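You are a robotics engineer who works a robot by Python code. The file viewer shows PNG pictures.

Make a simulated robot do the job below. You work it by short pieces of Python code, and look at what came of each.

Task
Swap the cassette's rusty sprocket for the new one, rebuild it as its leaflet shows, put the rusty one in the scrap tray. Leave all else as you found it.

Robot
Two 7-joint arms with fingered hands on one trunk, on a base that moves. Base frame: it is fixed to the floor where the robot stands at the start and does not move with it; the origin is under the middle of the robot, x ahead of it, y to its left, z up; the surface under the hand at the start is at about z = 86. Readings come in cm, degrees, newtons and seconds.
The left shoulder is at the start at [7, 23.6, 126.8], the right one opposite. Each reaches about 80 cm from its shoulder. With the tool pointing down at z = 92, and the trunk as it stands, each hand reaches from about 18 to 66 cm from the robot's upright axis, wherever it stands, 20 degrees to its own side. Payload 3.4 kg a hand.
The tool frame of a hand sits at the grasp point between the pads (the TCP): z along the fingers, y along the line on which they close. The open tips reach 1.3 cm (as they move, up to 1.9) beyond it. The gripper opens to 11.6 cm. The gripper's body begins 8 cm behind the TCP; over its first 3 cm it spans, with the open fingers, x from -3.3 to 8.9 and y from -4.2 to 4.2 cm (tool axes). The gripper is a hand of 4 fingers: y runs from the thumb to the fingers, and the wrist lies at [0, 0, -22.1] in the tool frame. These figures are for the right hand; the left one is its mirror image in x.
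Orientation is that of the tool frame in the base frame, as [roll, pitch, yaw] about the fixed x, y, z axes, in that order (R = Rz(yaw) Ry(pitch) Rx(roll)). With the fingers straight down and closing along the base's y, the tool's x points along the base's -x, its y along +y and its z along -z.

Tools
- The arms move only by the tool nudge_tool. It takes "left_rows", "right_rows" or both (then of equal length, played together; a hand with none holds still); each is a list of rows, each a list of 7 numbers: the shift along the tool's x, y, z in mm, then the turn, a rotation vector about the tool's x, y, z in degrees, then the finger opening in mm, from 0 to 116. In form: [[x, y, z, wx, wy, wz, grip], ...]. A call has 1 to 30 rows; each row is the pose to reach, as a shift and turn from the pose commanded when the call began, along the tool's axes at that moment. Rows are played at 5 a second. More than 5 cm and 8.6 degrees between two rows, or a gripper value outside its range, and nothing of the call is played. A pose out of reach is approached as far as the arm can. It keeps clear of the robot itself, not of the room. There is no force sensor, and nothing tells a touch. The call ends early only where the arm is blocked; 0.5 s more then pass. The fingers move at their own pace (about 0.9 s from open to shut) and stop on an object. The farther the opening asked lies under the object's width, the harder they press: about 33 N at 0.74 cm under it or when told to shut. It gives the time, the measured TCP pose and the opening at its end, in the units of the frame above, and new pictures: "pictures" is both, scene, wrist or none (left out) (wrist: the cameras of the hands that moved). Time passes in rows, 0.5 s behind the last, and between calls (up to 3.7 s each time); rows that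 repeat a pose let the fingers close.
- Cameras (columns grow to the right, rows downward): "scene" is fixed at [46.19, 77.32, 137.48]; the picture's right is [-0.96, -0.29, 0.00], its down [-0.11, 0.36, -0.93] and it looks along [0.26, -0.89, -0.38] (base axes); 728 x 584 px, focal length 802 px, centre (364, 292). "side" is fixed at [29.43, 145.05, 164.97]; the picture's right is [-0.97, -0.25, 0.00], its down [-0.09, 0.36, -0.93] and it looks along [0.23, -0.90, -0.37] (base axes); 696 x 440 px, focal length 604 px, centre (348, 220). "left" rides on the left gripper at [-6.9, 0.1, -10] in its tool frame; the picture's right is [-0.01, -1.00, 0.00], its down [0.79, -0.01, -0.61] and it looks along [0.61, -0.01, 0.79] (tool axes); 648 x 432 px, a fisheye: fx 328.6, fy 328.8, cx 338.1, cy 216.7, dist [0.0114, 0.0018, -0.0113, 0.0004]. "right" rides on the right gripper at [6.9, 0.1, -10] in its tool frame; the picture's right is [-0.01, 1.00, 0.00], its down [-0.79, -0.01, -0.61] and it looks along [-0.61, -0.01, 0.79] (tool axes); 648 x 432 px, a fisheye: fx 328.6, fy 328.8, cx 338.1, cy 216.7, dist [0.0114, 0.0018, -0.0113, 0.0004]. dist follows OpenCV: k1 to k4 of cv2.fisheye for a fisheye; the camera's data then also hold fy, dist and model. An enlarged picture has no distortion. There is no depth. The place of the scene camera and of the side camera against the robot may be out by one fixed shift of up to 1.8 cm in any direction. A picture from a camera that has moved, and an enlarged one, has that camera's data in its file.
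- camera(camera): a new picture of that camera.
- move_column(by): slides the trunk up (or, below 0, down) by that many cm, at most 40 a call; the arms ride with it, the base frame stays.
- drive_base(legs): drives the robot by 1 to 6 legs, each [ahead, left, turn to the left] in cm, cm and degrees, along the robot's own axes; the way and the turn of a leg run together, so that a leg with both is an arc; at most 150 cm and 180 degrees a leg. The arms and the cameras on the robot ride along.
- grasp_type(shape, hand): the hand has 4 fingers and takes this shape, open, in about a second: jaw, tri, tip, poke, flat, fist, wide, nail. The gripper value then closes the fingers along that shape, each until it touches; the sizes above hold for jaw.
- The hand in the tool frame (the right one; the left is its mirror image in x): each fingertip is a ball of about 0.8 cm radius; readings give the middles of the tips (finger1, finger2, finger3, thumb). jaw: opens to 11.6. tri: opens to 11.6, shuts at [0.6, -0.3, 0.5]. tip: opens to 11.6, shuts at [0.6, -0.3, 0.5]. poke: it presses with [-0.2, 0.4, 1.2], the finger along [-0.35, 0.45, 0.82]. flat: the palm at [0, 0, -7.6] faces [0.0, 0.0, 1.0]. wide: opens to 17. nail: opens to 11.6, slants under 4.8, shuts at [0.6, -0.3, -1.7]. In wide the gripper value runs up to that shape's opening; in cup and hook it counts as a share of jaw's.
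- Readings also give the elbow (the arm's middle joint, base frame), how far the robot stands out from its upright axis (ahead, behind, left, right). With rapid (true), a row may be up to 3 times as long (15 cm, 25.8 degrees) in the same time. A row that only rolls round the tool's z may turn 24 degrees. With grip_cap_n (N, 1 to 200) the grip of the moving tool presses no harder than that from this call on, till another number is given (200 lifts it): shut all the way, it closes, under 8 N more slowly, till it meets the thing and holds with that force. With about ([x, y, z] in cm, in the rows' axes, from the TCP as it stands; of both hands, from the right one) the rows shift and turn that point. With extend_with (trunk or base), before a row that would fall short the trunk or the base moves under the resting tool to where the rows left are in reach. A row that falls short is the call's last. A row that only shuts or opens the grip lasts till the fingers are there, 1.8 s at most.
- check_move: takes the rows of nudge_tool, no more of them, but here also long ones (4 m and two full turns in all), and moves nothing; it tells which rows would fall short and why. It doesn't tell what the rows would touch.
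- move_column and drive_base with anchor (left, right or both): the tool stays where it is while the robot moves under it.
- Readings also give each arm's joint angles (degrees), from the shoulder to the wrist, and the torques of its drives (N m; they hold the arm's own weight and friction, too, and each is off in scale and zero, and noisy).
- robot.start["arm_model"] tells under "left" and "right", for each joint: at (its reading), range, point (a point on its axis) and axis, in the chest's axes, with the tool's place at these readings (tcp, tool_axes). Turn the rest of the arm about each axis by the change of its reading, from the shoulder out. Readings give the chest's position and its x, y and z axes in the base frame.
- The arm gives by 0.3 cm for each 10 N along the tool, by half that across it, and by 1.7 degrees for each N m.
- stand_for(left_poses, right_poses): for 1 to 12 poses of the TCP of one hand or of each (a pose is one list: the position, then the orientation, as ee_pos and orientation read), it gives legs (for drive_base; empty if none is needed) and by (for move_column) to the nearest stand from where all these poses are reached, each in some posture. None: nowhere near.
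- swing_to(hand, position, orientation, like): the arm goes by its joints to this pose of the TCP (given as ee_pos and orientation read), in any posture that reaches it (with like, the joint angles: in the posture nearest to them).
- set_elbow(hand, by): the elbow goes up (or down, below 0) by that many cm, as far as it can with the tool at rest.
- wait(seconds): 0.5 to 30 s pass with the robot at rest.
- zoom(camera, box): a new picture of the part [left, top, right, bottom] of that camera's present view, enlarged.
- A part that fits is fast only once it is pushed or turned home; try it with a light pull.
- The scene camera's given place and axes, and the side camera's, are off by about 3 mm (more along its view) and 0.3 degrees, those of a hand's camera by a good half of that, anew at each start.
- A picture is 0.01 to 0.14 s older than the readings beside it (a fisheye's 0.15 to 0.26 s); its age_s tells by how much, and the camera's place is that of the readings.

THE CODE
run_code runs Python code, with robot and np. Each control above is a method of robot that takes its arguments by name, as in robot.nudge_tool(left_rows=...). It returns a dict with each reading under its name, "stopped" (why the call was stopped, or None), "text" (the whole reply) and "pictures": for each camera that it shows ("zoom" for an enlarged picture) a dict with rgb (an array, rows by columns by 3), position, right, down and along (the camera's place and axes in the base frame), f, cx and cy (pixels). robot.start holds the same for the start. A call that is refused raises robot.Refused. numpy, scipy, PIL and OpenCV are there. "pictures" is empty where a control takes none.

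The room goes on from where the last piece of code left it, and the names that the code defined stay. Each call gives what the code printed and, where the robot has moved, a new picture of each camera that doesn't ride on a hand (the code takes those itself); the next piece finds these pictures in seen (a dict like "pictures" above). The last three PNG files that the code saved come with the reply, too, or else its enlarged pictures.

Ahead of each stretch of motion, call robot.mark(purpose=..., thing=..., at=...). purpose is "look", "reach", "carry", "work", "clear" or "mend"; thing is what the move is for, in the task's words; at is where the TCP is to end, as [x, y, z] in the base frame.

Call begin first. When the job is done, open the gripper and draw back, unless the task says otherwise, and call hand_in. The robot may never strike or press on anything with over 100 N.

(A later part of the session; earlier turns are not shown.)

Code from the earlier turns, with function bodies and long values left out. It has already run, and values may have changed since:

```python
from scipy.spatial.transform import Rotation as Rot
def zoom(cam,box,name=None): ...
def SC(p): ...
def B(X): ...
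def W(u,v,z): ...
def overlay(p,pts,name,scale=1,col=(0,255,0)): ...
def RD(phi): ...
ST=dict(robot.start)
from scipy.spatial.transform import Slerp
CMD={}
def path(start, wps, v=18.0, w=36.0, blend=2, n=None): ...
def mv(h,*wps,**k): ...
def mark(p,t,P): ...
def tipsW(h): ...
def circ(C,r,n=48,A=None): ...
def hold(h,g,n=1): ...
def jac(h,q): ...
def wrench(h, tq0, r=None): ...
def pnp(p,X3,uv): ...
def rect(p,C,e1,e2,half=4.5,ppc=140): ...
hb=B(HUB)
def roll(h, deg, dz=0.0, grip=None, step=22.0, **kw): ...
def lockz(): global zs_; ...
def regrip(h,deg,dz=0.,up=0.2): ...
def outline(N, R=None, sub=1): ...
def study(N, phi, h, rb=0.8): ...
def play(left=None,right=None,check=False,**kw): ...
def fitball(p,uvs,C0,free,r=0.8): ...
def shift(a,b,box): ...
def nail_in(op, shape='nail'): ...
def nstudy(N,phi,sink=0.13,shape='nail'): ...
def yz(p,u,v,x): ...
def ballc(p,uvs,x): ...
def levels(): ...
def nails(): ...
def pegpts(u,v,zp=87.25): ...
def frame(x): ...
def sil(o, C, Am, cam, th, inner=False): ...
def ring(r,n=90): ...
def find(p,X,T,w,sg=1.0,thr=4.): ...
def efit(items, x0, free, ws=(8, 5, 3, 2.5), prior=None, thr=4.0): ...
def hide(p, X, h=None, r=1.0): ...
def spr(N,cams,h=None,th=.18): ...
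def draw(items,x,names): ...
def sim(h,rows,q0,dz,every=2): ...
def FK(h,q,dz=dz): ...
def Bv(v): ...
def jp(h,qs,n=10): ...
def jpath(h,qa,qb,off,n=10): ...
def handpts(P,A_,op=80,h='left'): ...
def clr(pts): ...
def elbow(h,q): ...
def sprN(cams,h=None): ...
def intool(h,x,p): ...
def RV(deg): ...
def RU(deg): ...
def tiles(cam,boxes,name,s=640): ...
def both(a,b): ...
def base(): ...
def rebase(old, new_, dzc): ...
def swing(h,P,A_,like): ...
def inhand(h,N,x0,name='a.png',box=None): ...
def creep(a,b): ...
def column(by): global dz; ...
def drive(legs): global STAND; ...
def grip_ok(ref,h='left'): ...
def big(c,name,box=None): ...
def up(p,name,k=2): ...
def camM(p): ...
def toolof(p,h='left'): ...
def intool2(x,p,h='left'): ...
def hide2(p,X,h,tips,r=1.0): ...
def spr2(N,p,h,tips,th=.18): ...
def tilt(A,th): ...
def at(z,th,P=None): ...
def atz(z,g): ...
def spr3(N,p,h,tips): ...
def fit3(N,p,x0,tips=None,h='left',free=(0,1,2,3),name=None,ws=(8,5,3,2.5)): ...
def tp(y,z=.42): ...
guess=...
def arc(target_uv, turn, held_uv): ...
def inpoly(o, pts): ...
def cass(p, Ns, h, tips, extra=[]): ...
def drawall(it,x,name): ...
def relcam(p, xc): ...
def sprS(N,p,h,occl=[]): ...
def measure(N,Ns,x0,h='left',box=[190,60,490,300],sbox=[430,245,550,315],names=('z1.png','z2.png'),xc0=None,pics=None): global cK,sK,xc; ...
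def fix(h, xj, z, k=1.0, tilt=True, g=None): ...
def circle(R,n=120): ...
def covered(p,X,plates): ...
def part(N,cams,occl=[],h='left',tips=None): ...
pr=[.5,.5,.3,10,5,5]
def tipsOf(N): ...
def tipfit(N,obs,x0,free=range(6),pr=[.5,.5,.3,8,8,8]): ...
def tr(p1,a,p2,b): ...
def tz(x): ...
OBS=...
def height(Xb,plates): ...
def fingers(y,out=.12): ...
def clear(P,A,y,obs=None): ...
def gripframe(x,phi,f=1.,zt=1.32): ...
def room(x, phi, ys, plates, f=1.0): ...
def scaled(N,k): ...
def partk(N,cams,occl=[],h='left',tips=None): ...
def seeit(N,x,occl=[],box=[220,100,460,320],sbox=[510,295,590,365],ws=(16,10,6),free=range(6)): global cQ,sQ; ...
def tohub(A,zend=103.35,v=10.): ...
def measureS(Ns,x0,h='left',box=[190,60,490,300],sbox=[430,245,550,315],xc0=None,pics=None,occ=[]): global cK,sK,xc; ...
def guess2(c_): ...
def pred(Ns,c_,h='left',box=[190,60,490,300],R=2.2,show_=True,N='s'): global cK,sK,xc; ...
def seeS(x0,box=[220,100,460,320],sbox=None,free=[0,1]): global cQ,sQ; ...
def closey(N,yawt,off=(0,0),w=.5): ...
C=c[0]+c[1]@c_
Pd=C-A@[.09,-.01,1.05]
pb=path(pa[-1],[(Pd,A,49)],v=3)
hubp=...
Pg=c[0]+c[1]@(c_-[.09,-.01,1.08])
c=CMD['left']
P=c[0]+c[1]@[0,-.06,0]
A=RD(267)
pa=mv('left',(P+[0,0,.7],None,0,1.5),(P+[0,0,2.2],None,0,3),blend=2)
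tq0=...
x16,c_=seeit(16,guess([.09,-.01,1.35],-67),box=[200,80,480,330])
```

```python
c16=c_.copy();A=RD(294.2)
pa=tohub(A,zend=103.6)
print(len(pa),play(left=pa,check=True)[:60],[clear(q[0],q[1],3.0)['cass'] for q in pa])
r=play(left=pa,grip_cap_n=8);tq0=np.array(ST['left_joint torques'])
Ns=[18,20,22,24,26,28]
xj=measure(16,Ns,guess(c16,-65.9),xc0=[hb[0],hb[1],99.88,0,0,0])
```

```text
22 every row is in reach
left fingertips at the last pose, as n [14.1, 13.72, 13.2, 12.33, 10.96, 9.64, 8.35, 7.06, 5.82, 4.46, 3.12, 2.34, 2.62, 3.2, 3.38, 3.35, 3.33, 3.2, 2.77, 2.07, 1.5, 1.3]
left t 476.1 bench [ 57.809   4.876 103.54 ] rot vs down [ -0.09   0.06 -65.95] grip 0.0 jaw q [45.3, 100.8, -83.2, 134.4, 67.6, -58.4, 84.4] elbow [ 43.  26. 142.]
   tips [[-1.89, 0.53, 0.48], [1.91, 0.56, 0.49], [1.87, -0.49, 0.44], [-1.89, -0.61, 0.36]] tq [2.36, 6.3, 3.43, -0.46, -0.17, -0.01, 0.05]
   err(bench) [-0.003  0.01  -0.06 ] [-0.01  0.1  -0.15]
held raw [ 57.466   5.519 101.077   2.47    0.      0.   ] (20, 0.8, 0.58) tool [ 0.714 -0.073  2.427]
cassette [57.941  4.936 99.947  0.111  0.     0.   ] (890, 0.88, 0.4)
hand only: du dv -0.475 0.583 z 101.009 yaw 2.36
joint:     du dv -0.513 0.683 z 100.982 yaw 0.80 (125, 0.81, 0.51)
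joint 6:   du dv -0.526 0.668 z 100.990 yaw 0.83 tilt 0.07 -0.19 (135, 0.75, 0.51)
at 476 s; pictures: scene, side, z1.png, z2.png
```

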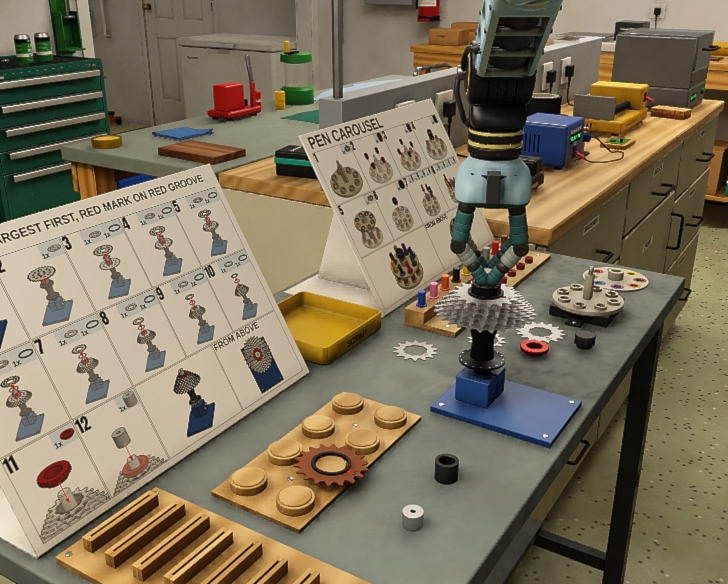

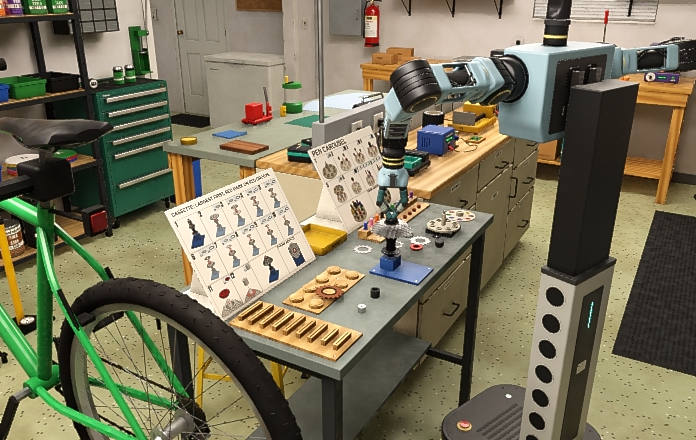

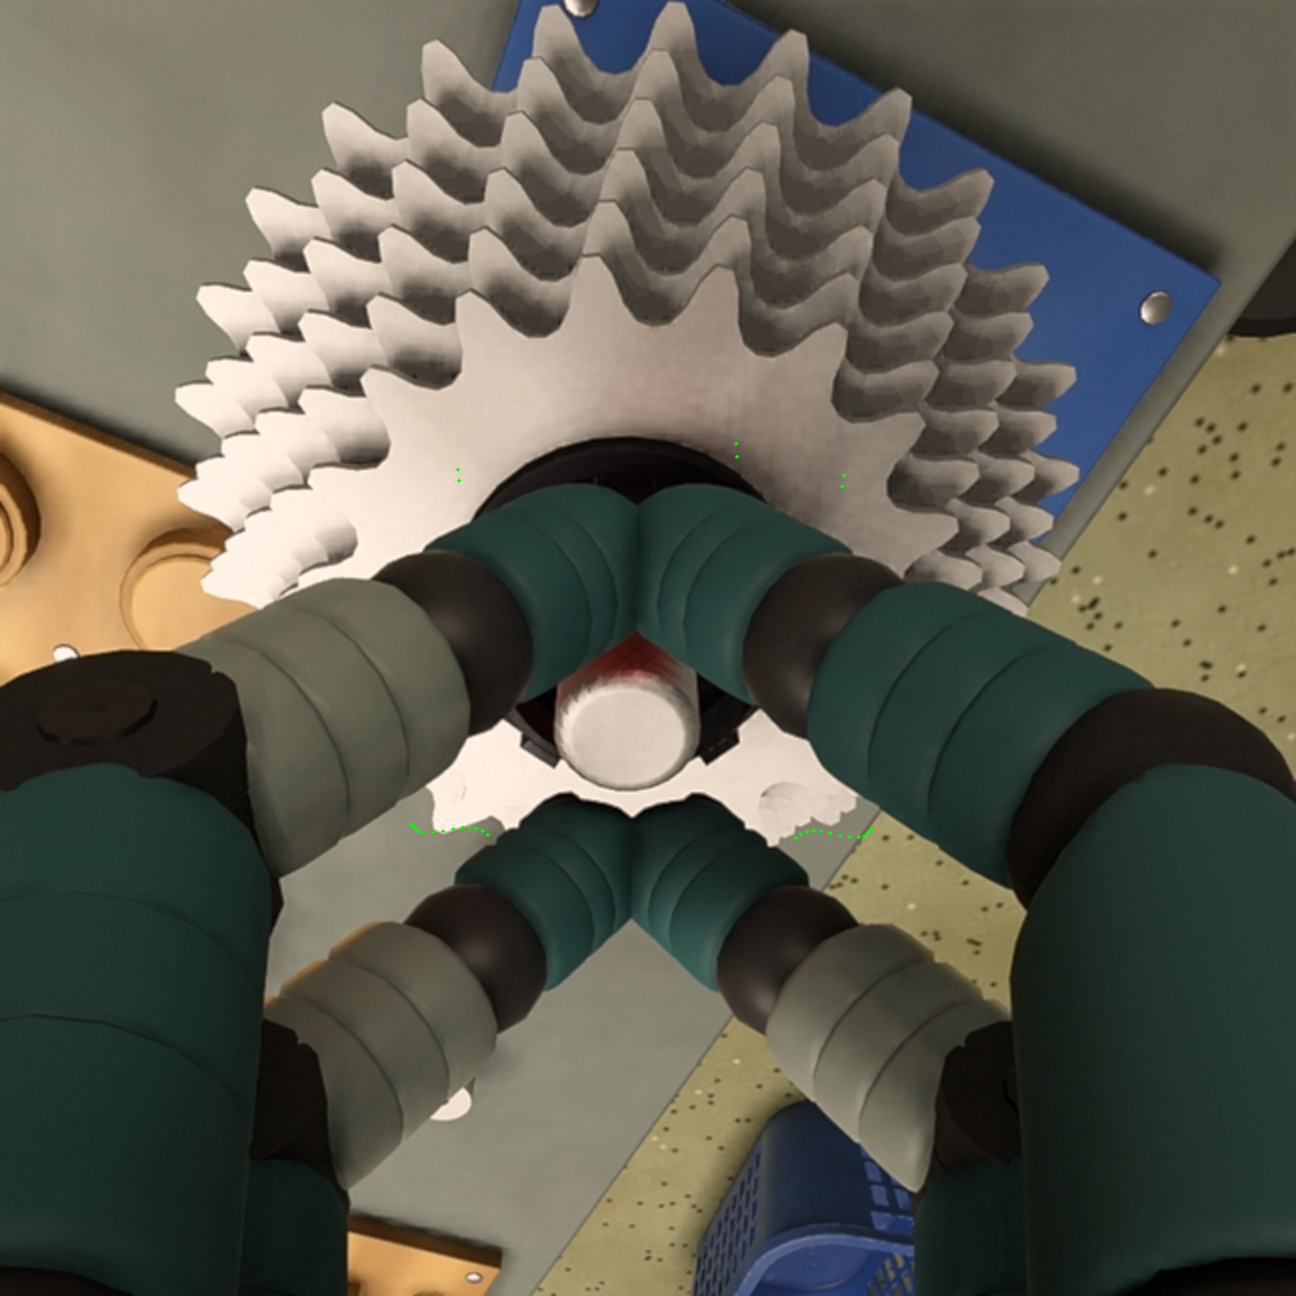

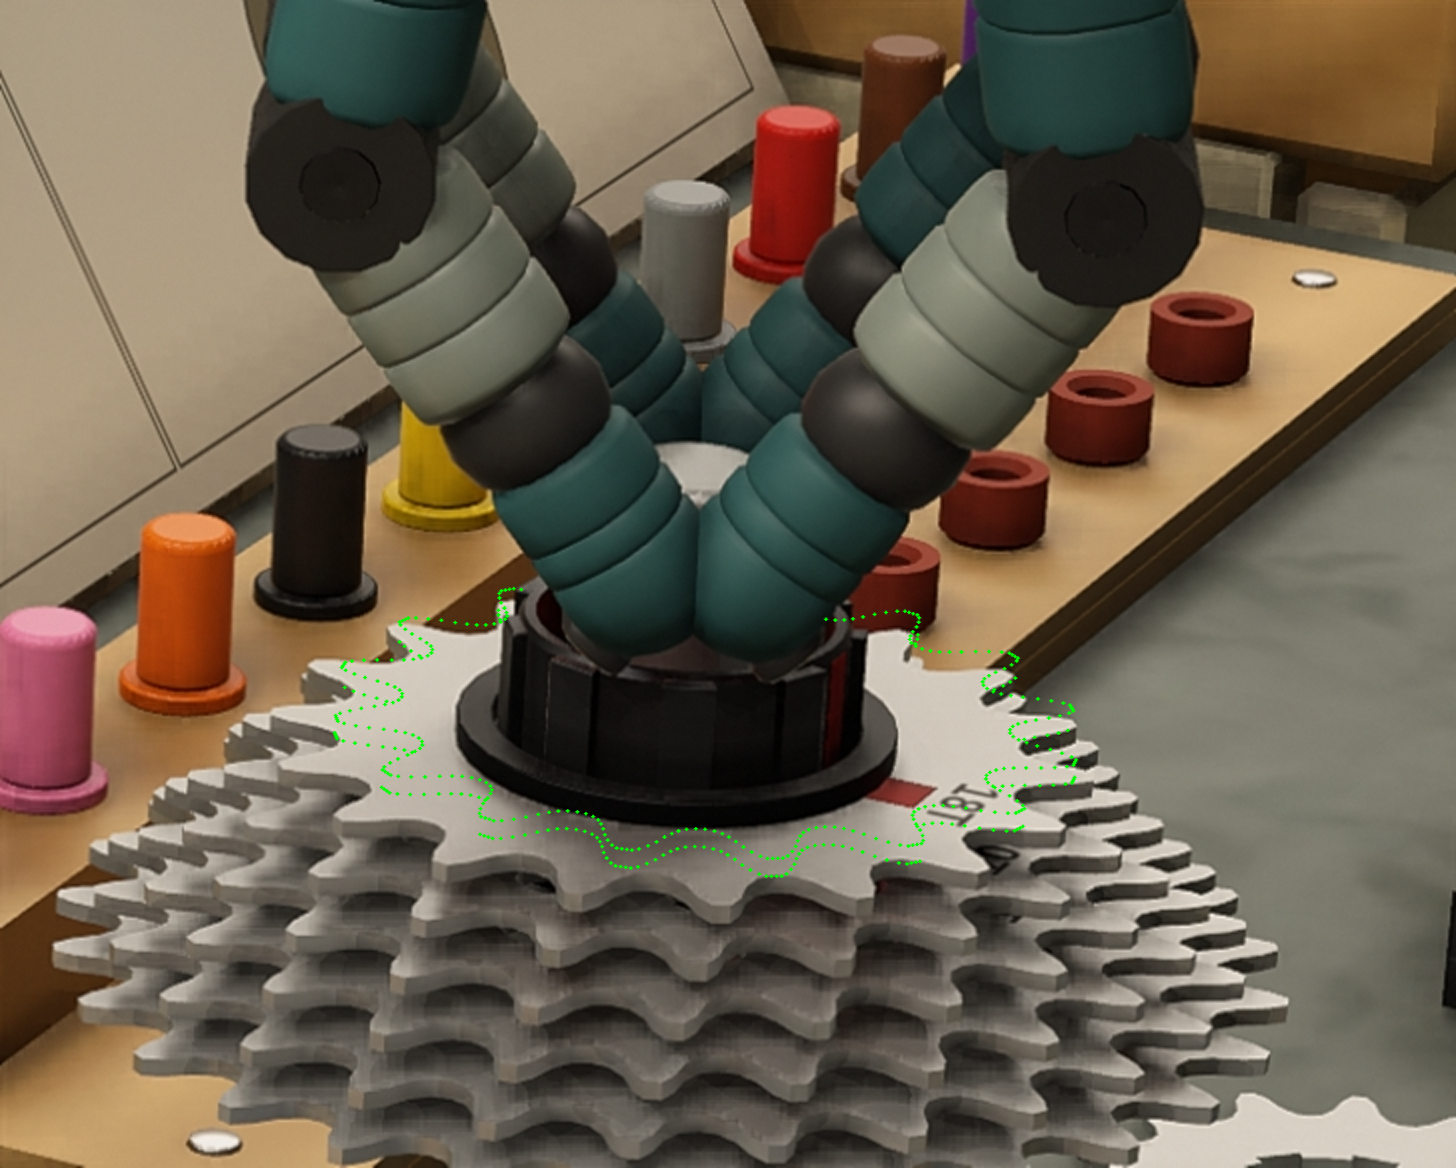

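```python
sQ=SC(zoom('scene',[505,295,605,375]))
it=part(16,[sQ],h=None);res=[]
for v in (-21,-20,-19,-18):
    for u in (58,59,60):
        for yw in (-40,-33,-26):
            x,q=efit(it,[u,v,85.93,yw,0,0],[0,1,3],ws=(24,16,10,6,4,3),prior=pr);res.append((q[0]*q[1],x,q))
res.sort(key=lambda t:-t[0]);print([(r_[1].round(2),r_[2]) for r_ in res[:2]])
pts=[W(51.8+1.48*np.cos(t),-17.3+1.48*np.sin(t),z) for t in np.linspace(0,6.28,60) for z in (87.65,)]+[W(57.1+2.02*np.cos(t),-11.75+2.02*np.sin(t),86.6) for t in np.linspace(0,6.28,60)]
overlay(sQ,np.array(pts),'z2.png',2);draw(it,res[0][1],['z1.png'])
print(r['text'][:1500])
for q in pa: print(B(q[0]).round(2),q[2])
```

```text
[(array([ 58.58, -18.12,  85.93, -39.55,   0.  ,   0.  ]), (392, 0.92, 0.25)), (array([ 58.58, -18.12,  85.93, -39.56,   0.  ,   0.  ]), (392, 0.91, 0.25))]
t: 476.1
left_ee_pos: [57.0, -10.8, 103.54]
left_orientation: [-179.9, 0.0, 98.5]
left_grip_width: 0.0
left_shape: jaw
left_fingertips: [[-1.89, 0.53, 0.48], [1.91, 0.56, 0.49], [1.87, -0.49, 0.44], [-1.89, -0.61, 0.36]]
left_joint angles: [45.3, 100.8, -83.2, 134.4, 67.6, -58.4, 84.4]
left_joint torques: [2.36, 6.3, 3.43, -0.46, -0.17, -0.01, 0.05]
left_elbow: [48.26, 13.46, 142.42]
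right_ee_pos: [1.19, -79.47, 115.09]
right_orientation: [179.8, -0.1, 19.4]
right_grip_width: 5.98
right_shape: nail
right_fingertips: [[1.9, 3.84, -0.71], [-1.89, 3.78, -0.61], [-1.85, -3.79, -0.7], [1.87, -3.81, -0.52]]
right_joint angles: [80.7, 130.7, -92.3, 125.6, -90.6, 78.7, -150.2]
right_joint torques: [-0.99, 1.52, 5.96, 0.06, 0.12, 0.01, 0.05]
right_elbow: [-19.5, -57.68, 142.94]
left joints allow a turn about the tool's z of: [250.0, -90.0]
trunk travel left (down, up): [-91.2, 2.8]
robot x, y, heading: [14.05, -25.18, -35.3]
stands out: [34.0, 26.3, 57.4, 58.5]
chest position: [14.2, -25.1, 140.55]
chest axes: [[0.8144, -0.5803, -0.0004], [0.5803, 0.8144, 0.0002], [0.0002, -0.0004, 1.0]]
[ 58.09 -17.29  89.68] 0.0
[ 58.09 -17.06  90.65] 0.0
[ 58.08 -16.63  92.01] 0.0
[ 58.07 -15.8   93.47] 0.0
[ 58.06 -14.65  95.01] 0.0
[ 58.04 -13.48  96.55] 0.0
[ 58.03 -12.31  98.1 ] 0.0
[ 58.01 -11.14  99.64] 0.0
[ 58.    -9.96 101.17] 0.0
[ 57.98  -8.55 102.42] 0.0
[ 57.96  -6.87 103.32] 0.0
[ 57.94  -5.11 104.12] 0.0
[ 57.91  -3.34 104.92] 0.0
[ 57.89  -1.64 105.5 ] 0.0
[ 57.87  -0.03 105.68] 0.0
[ 57.85   1.52 105.65] 0.0
[ 57.83   3.07 105.63] 0.0
[ 57.82   4.32 105.5 ] 0.0
[ 57.81   4.85 105.07] 0.0
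[ 57.81   4.87 104.37] 0.0
[ 57.81   4.87 103.8 ] 0.0
[ 57.81   4.87 103.6 ] 0.0
at 476 s; pictures: z2.png, z1.png
```

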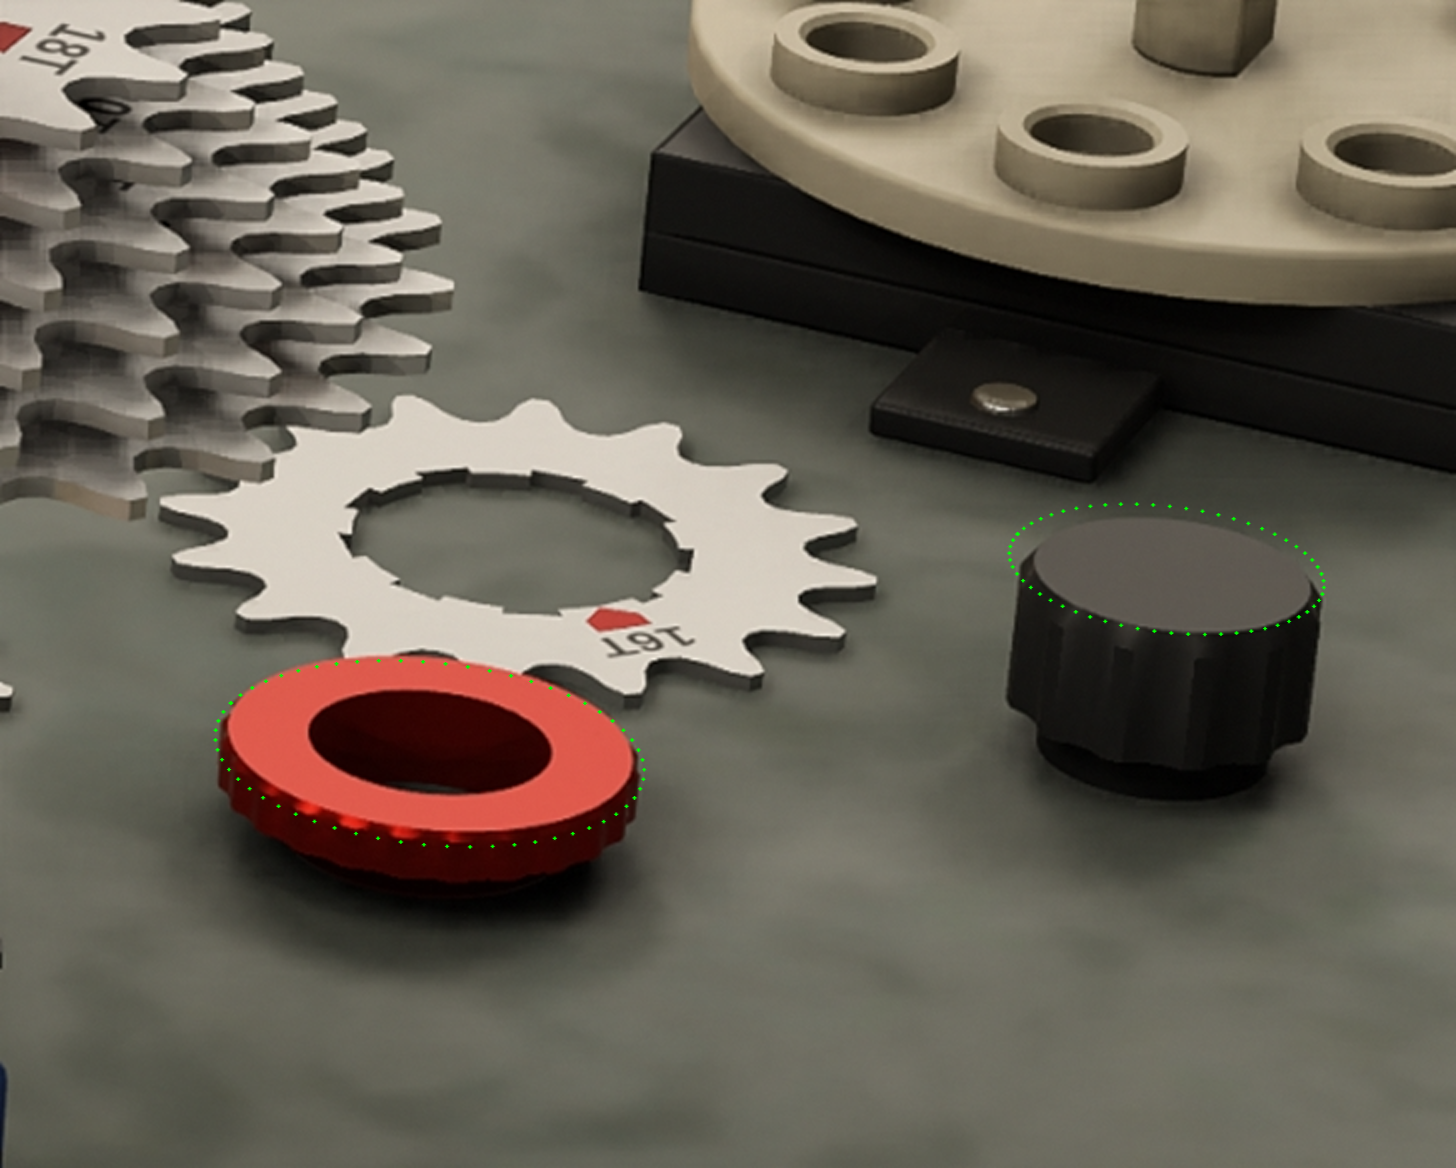

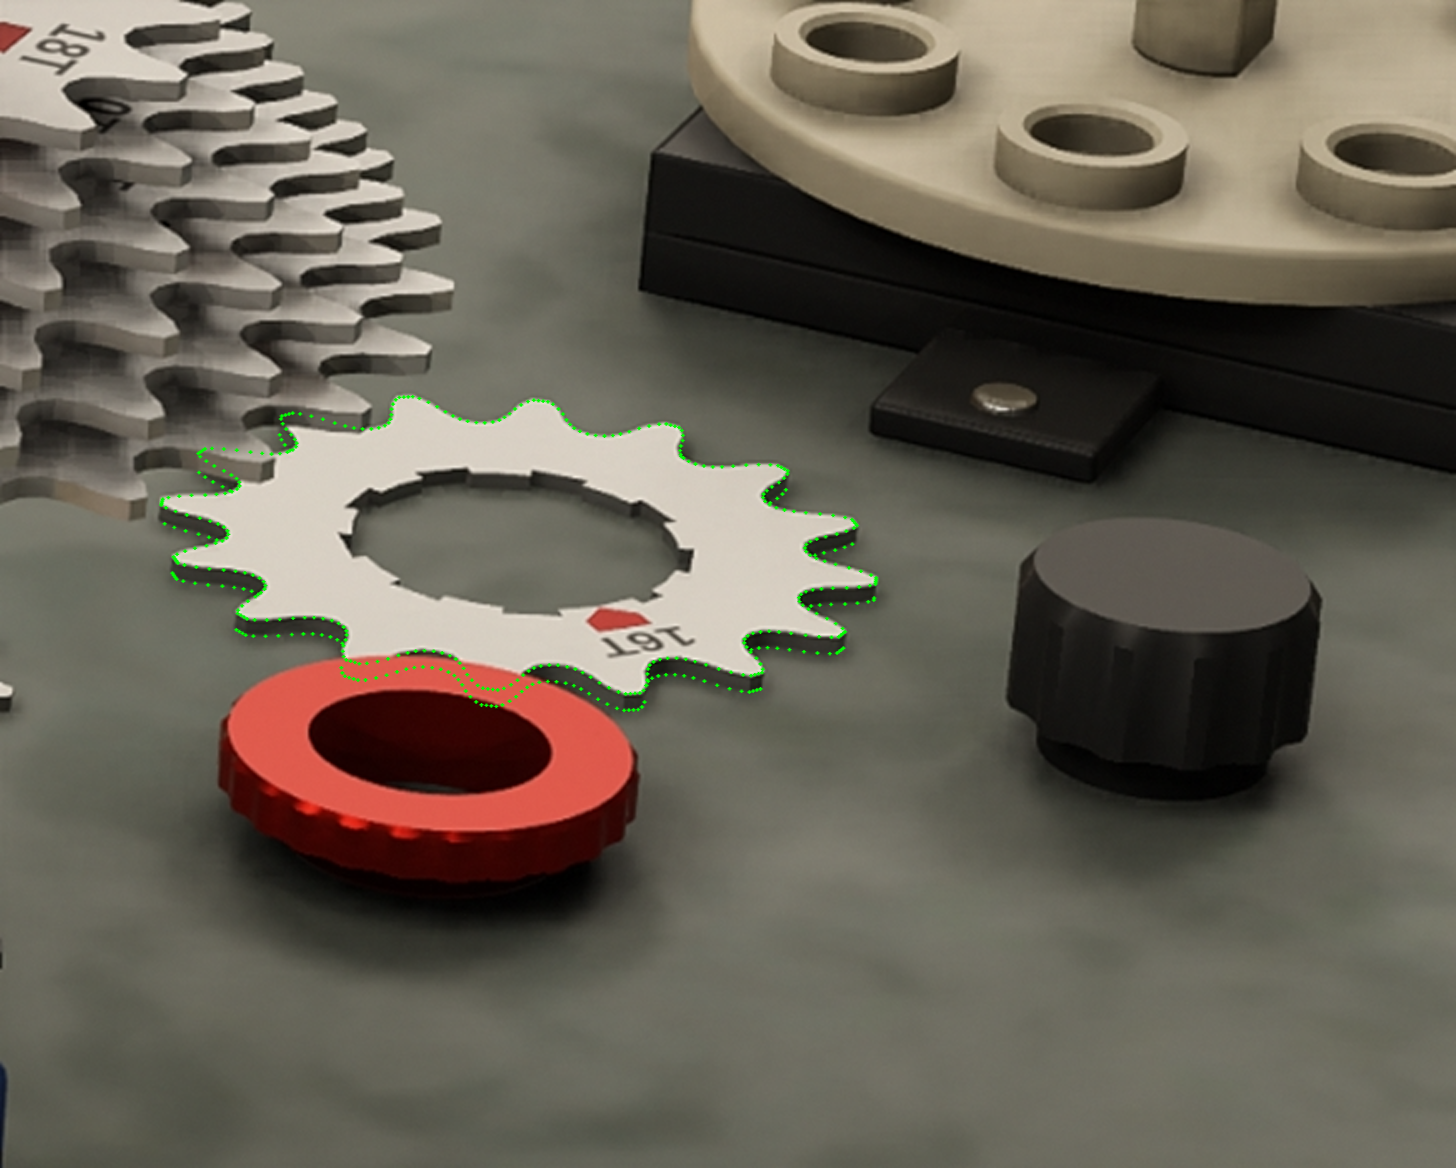

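```python
x16=res[0][1].copy()
for phi in (185.45,207.95,230.45,252.95,264,275.45,297.95):
    P,A=gripframe(x16,phi,0);print(round(phi,1),clear(P,A,3.3))
```

```text
185.4 {'lock': 0.31, 'knob': 2.83, 'caro': 0.31, 'post': 4.62, 'cass': 12.22, 'tab': 0.73}
207.9 {'lock': -0.04, 'knob': 1.36, 'caro': 0.72, 'post': 5.41, 'cass': 12.02, 'tab': 1.66}
230.4 {'lock': -0.03, 'knob': 0.24, 'caro': 2.07, 'post': 7.27, 'cass': 12.8, 'tab': 3.02}
252.9 {'lock': 0.94, 'knob': 0.5, 'caro': 3.68, 'post': 9.08, 'cass': 14.36, 'tab': 3.01}
264 {'lock': 1.62, 'knob': 0.98, 'caro': 3.35, 'post': 8.75, 'cass': 15.31, 'tab': 2.31}
275.4 {'lock': 2.37, 'knob': 0.42, 'caro': 2.51, 'post': 7.82, 'cass': 15.7, 'tab': 1.65}
297.9 {'lock': 1.89, 'knob': 0.3, 'caro': 0.99, 'post': 5.81, 'cass': 13.8, 'tab': 0.72}
at 476 s; pictures: none, as the robot has not moved
```

```python
def fromhub(P,A,g,zh=1.2,v=16.,g0=None,ztop=105.4):
    c=CMD['left'];b=B(P);hu,hv=hb[0],hb[1];d=np.array([b[0]-hu,b[1]-hv]);L=np.linalg.norm(d);d/=L
    pt=lambda s,z:W(hu+d[0]*s,hv+d[1]*s,z)
    Am=lambda f:Slerp([0,1],Rot.from_matrix([c[1],A]))(f).as_matrix()
    g0=c[2] if g0 is None else g0;b0=B(c[0])
    wps=[(W(b0[0],b0[1],ztop),c[1],g0,7),(pt(5.5,ztop+.3),Am(.2),g0),(pt(13.5,102.3),Am(.55),(g0+g)/2),(pt(max(L-.3,14),b[2]+3.5),A,g),(P+[0,0,zh],A,g,9),(P,A,g,5)]
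    return mv('left',*wps,v=v,w=38,blend=3)
A=RD(253);Ph=W(x16[0],x16[1],88.55)-A@[.09,0,0]
pa=fromhub(Ph,A,51)
print(len(pa),play(left=pa,check=True)[:60],[min(clear(q[0],q[1],q[2]/20+.8).values()) for q in pa])
mark('mend','16T sprocket',Ph)
r=play(left=pa,grip_cap_n=8);tq0=np.array(ST['left_joint torques'])
x16,c_=seeit(16,x16,box=[200,80,480,330])
```

```text
15 every row is in reach
left fingertips at the last pose, as n [1.65, 2.51, 3.17, 3.1, 2.33, 2.74, 4.94, 6.98, 8.73, 6.52, 4.24, 2.44, 1.33, 0.98, 0.95]
left t 479.5 bench [ 58.531 -18.237  88.42 ] rot vs down [  -0.32    0.05 -106.95] grip 5.03 jaw q [44.5, 40.9, -91.6, 99.1, 48.7, -66.5, 70.4] elbow [ 55.   9. 125.]
   tips [[-1.9, 3.29, 0.44], [1.95, 3.23, 0.55], [1.93, -3.22, 0.52], [-1.86, -3.31, 0.37]] tq [7.33, 1.69, 3.83, 1.34, -0.23, -0.05, -0.03]
   err(bench) [-0.019 -0.033 -0.13 ] [-0.06  0.28  0.05]
[ 58.69 -17.97  85.84 -39.43  -0.11  -0.11] (275, 0.99, 0.25) tool [0.228 0.131 2.608] yaw -67.6 normal [ 0.001 -0.003]
at 479 s; pictures: scene, side, z2.png, z1.png
```

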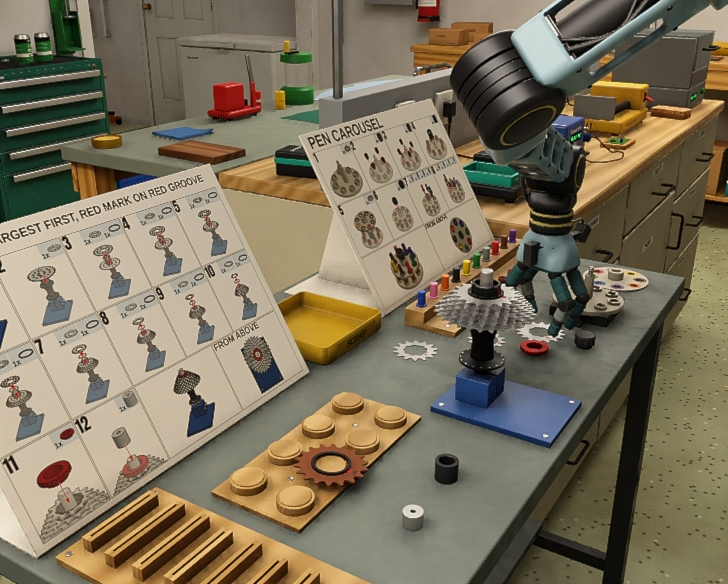

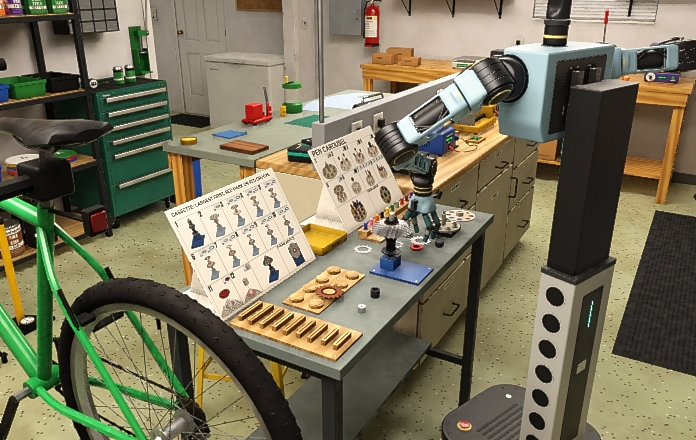

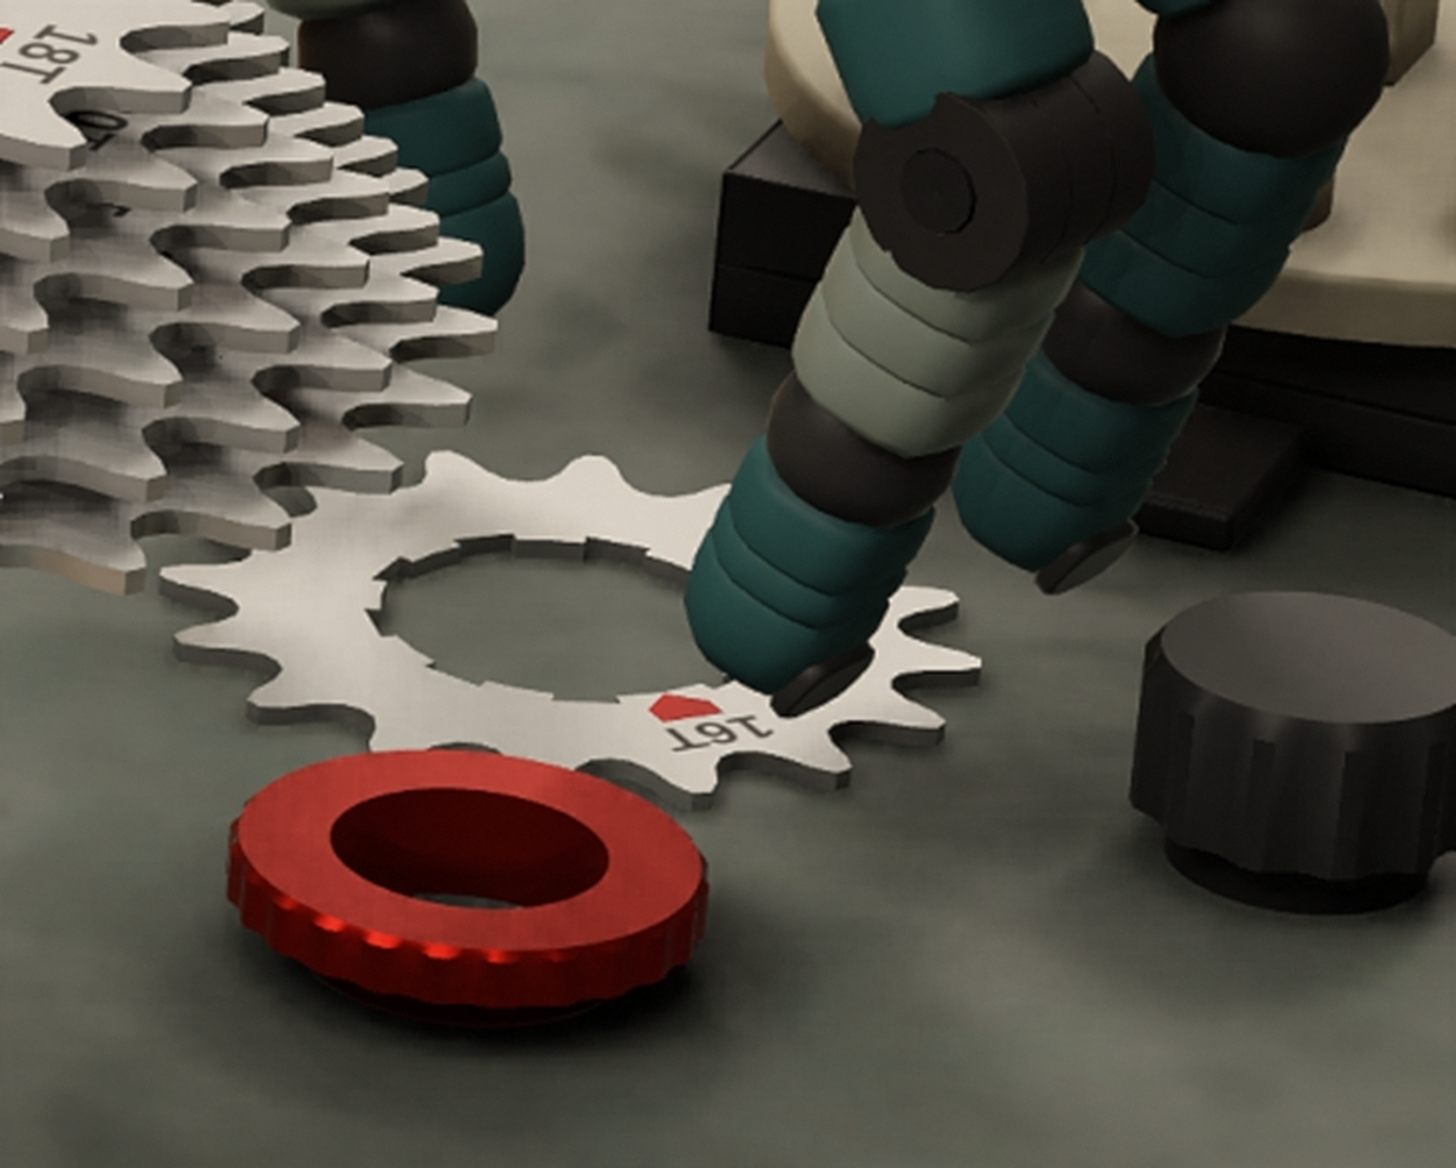

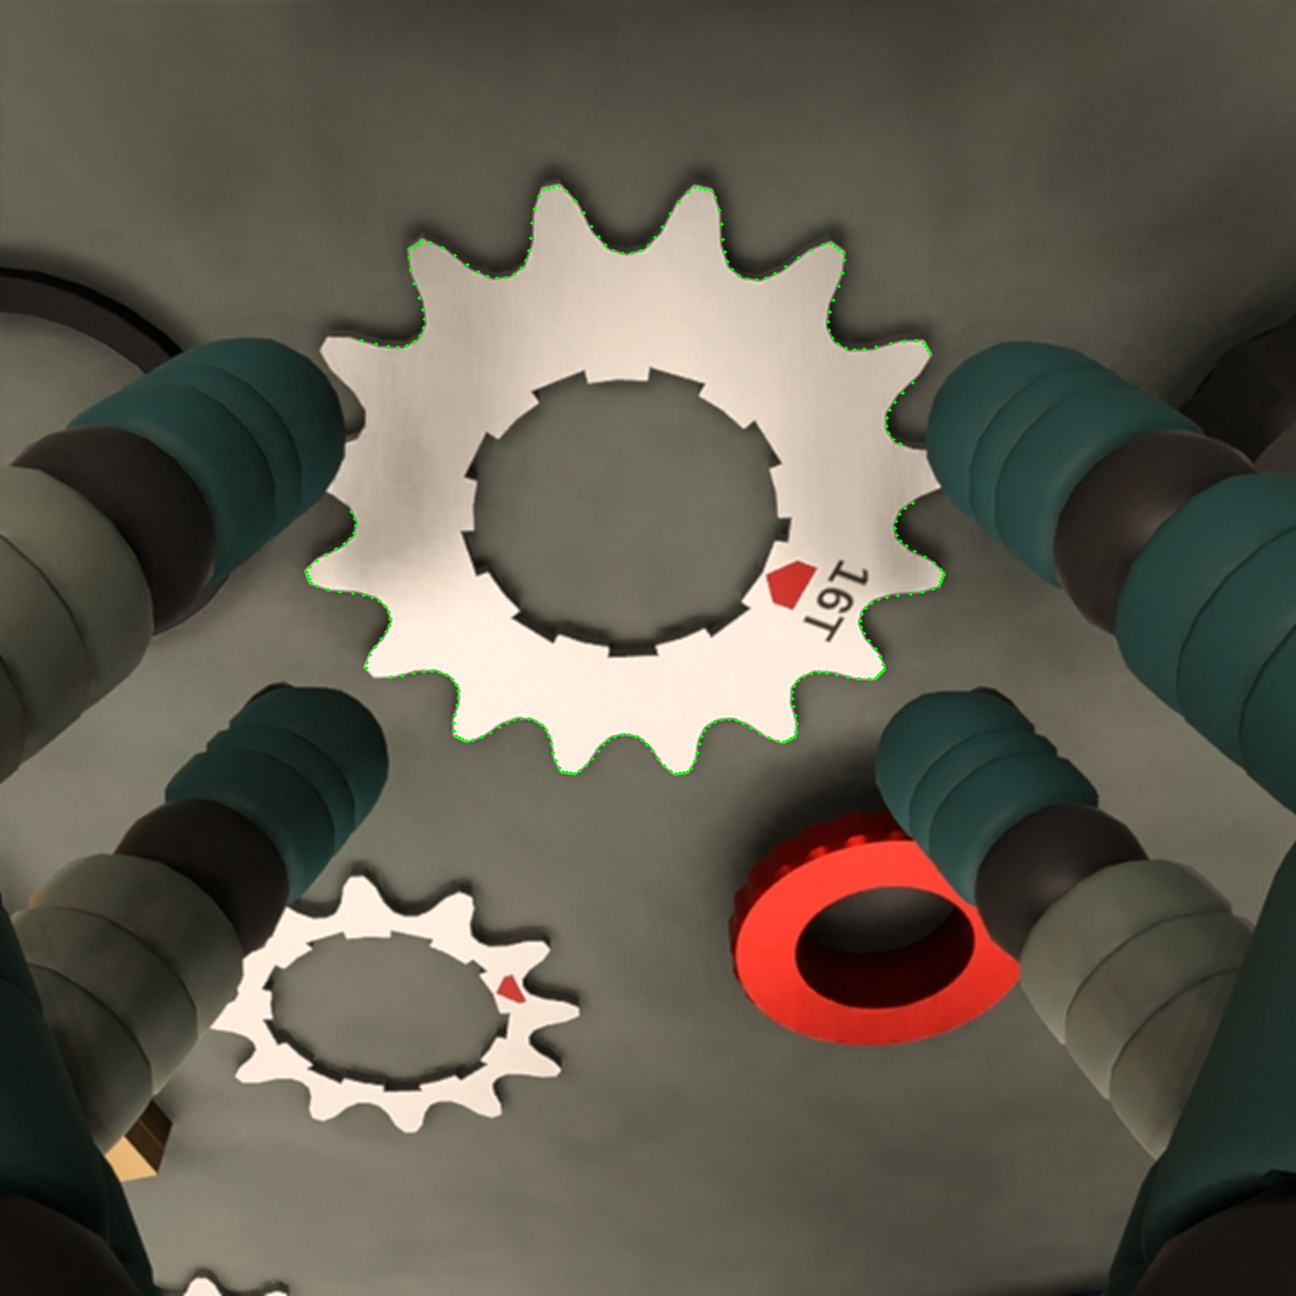

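```python
c=CMD['left'];A=c[1];Pg=c[0]+c[1]@(c_-[.10,.03,0.93])
pa=mv('left',(Pg+[0,0,.9],A,51,2.5),(Pg,A,51,2),blend=2)
r=play(left=pa,grip_cap_n=8);print(wrench('left',tq0))
x16,c_=seeit(16,x16,box=[200,80,480,330],sbox=[515,305,575,355])
```

```text
left t 480.8 bench [ 58.642 -18.112  87.37 ] rot vs down [  -0.02   -0.16 -106.85] grip 5.06 jaw q [43.6, 39.7, -91.7, 96.1, 48.3, -65.0, 69.5] elbow [ 55.   9. 124.]
   tips [[-1.9, 3.29, 0.44], [1.86, 3.26, 0.42], [1.92, -3.3, 0.4], [-1.86, -3.31, 0.37]] tq [4.89, 1.63, 1.41, 0.04, -0.11, 0.27, -0.01]
   err(bench) [-0.043 -0.001  0.498] [-0.14 -0.03  0.15]
[  0.14  -1.27 -10.19  -0.04   0.     0.02]
[ 58.7  -18.12  85.89 -39.44  -0.04  -0.11] (239, 0.96, 0.25) tool [ 0.096 -0.057  1.33 ] yaw -67.5 normal [0.001 0.001]
at 481 s; pictures: scene, side, z2.png, z1.png
```

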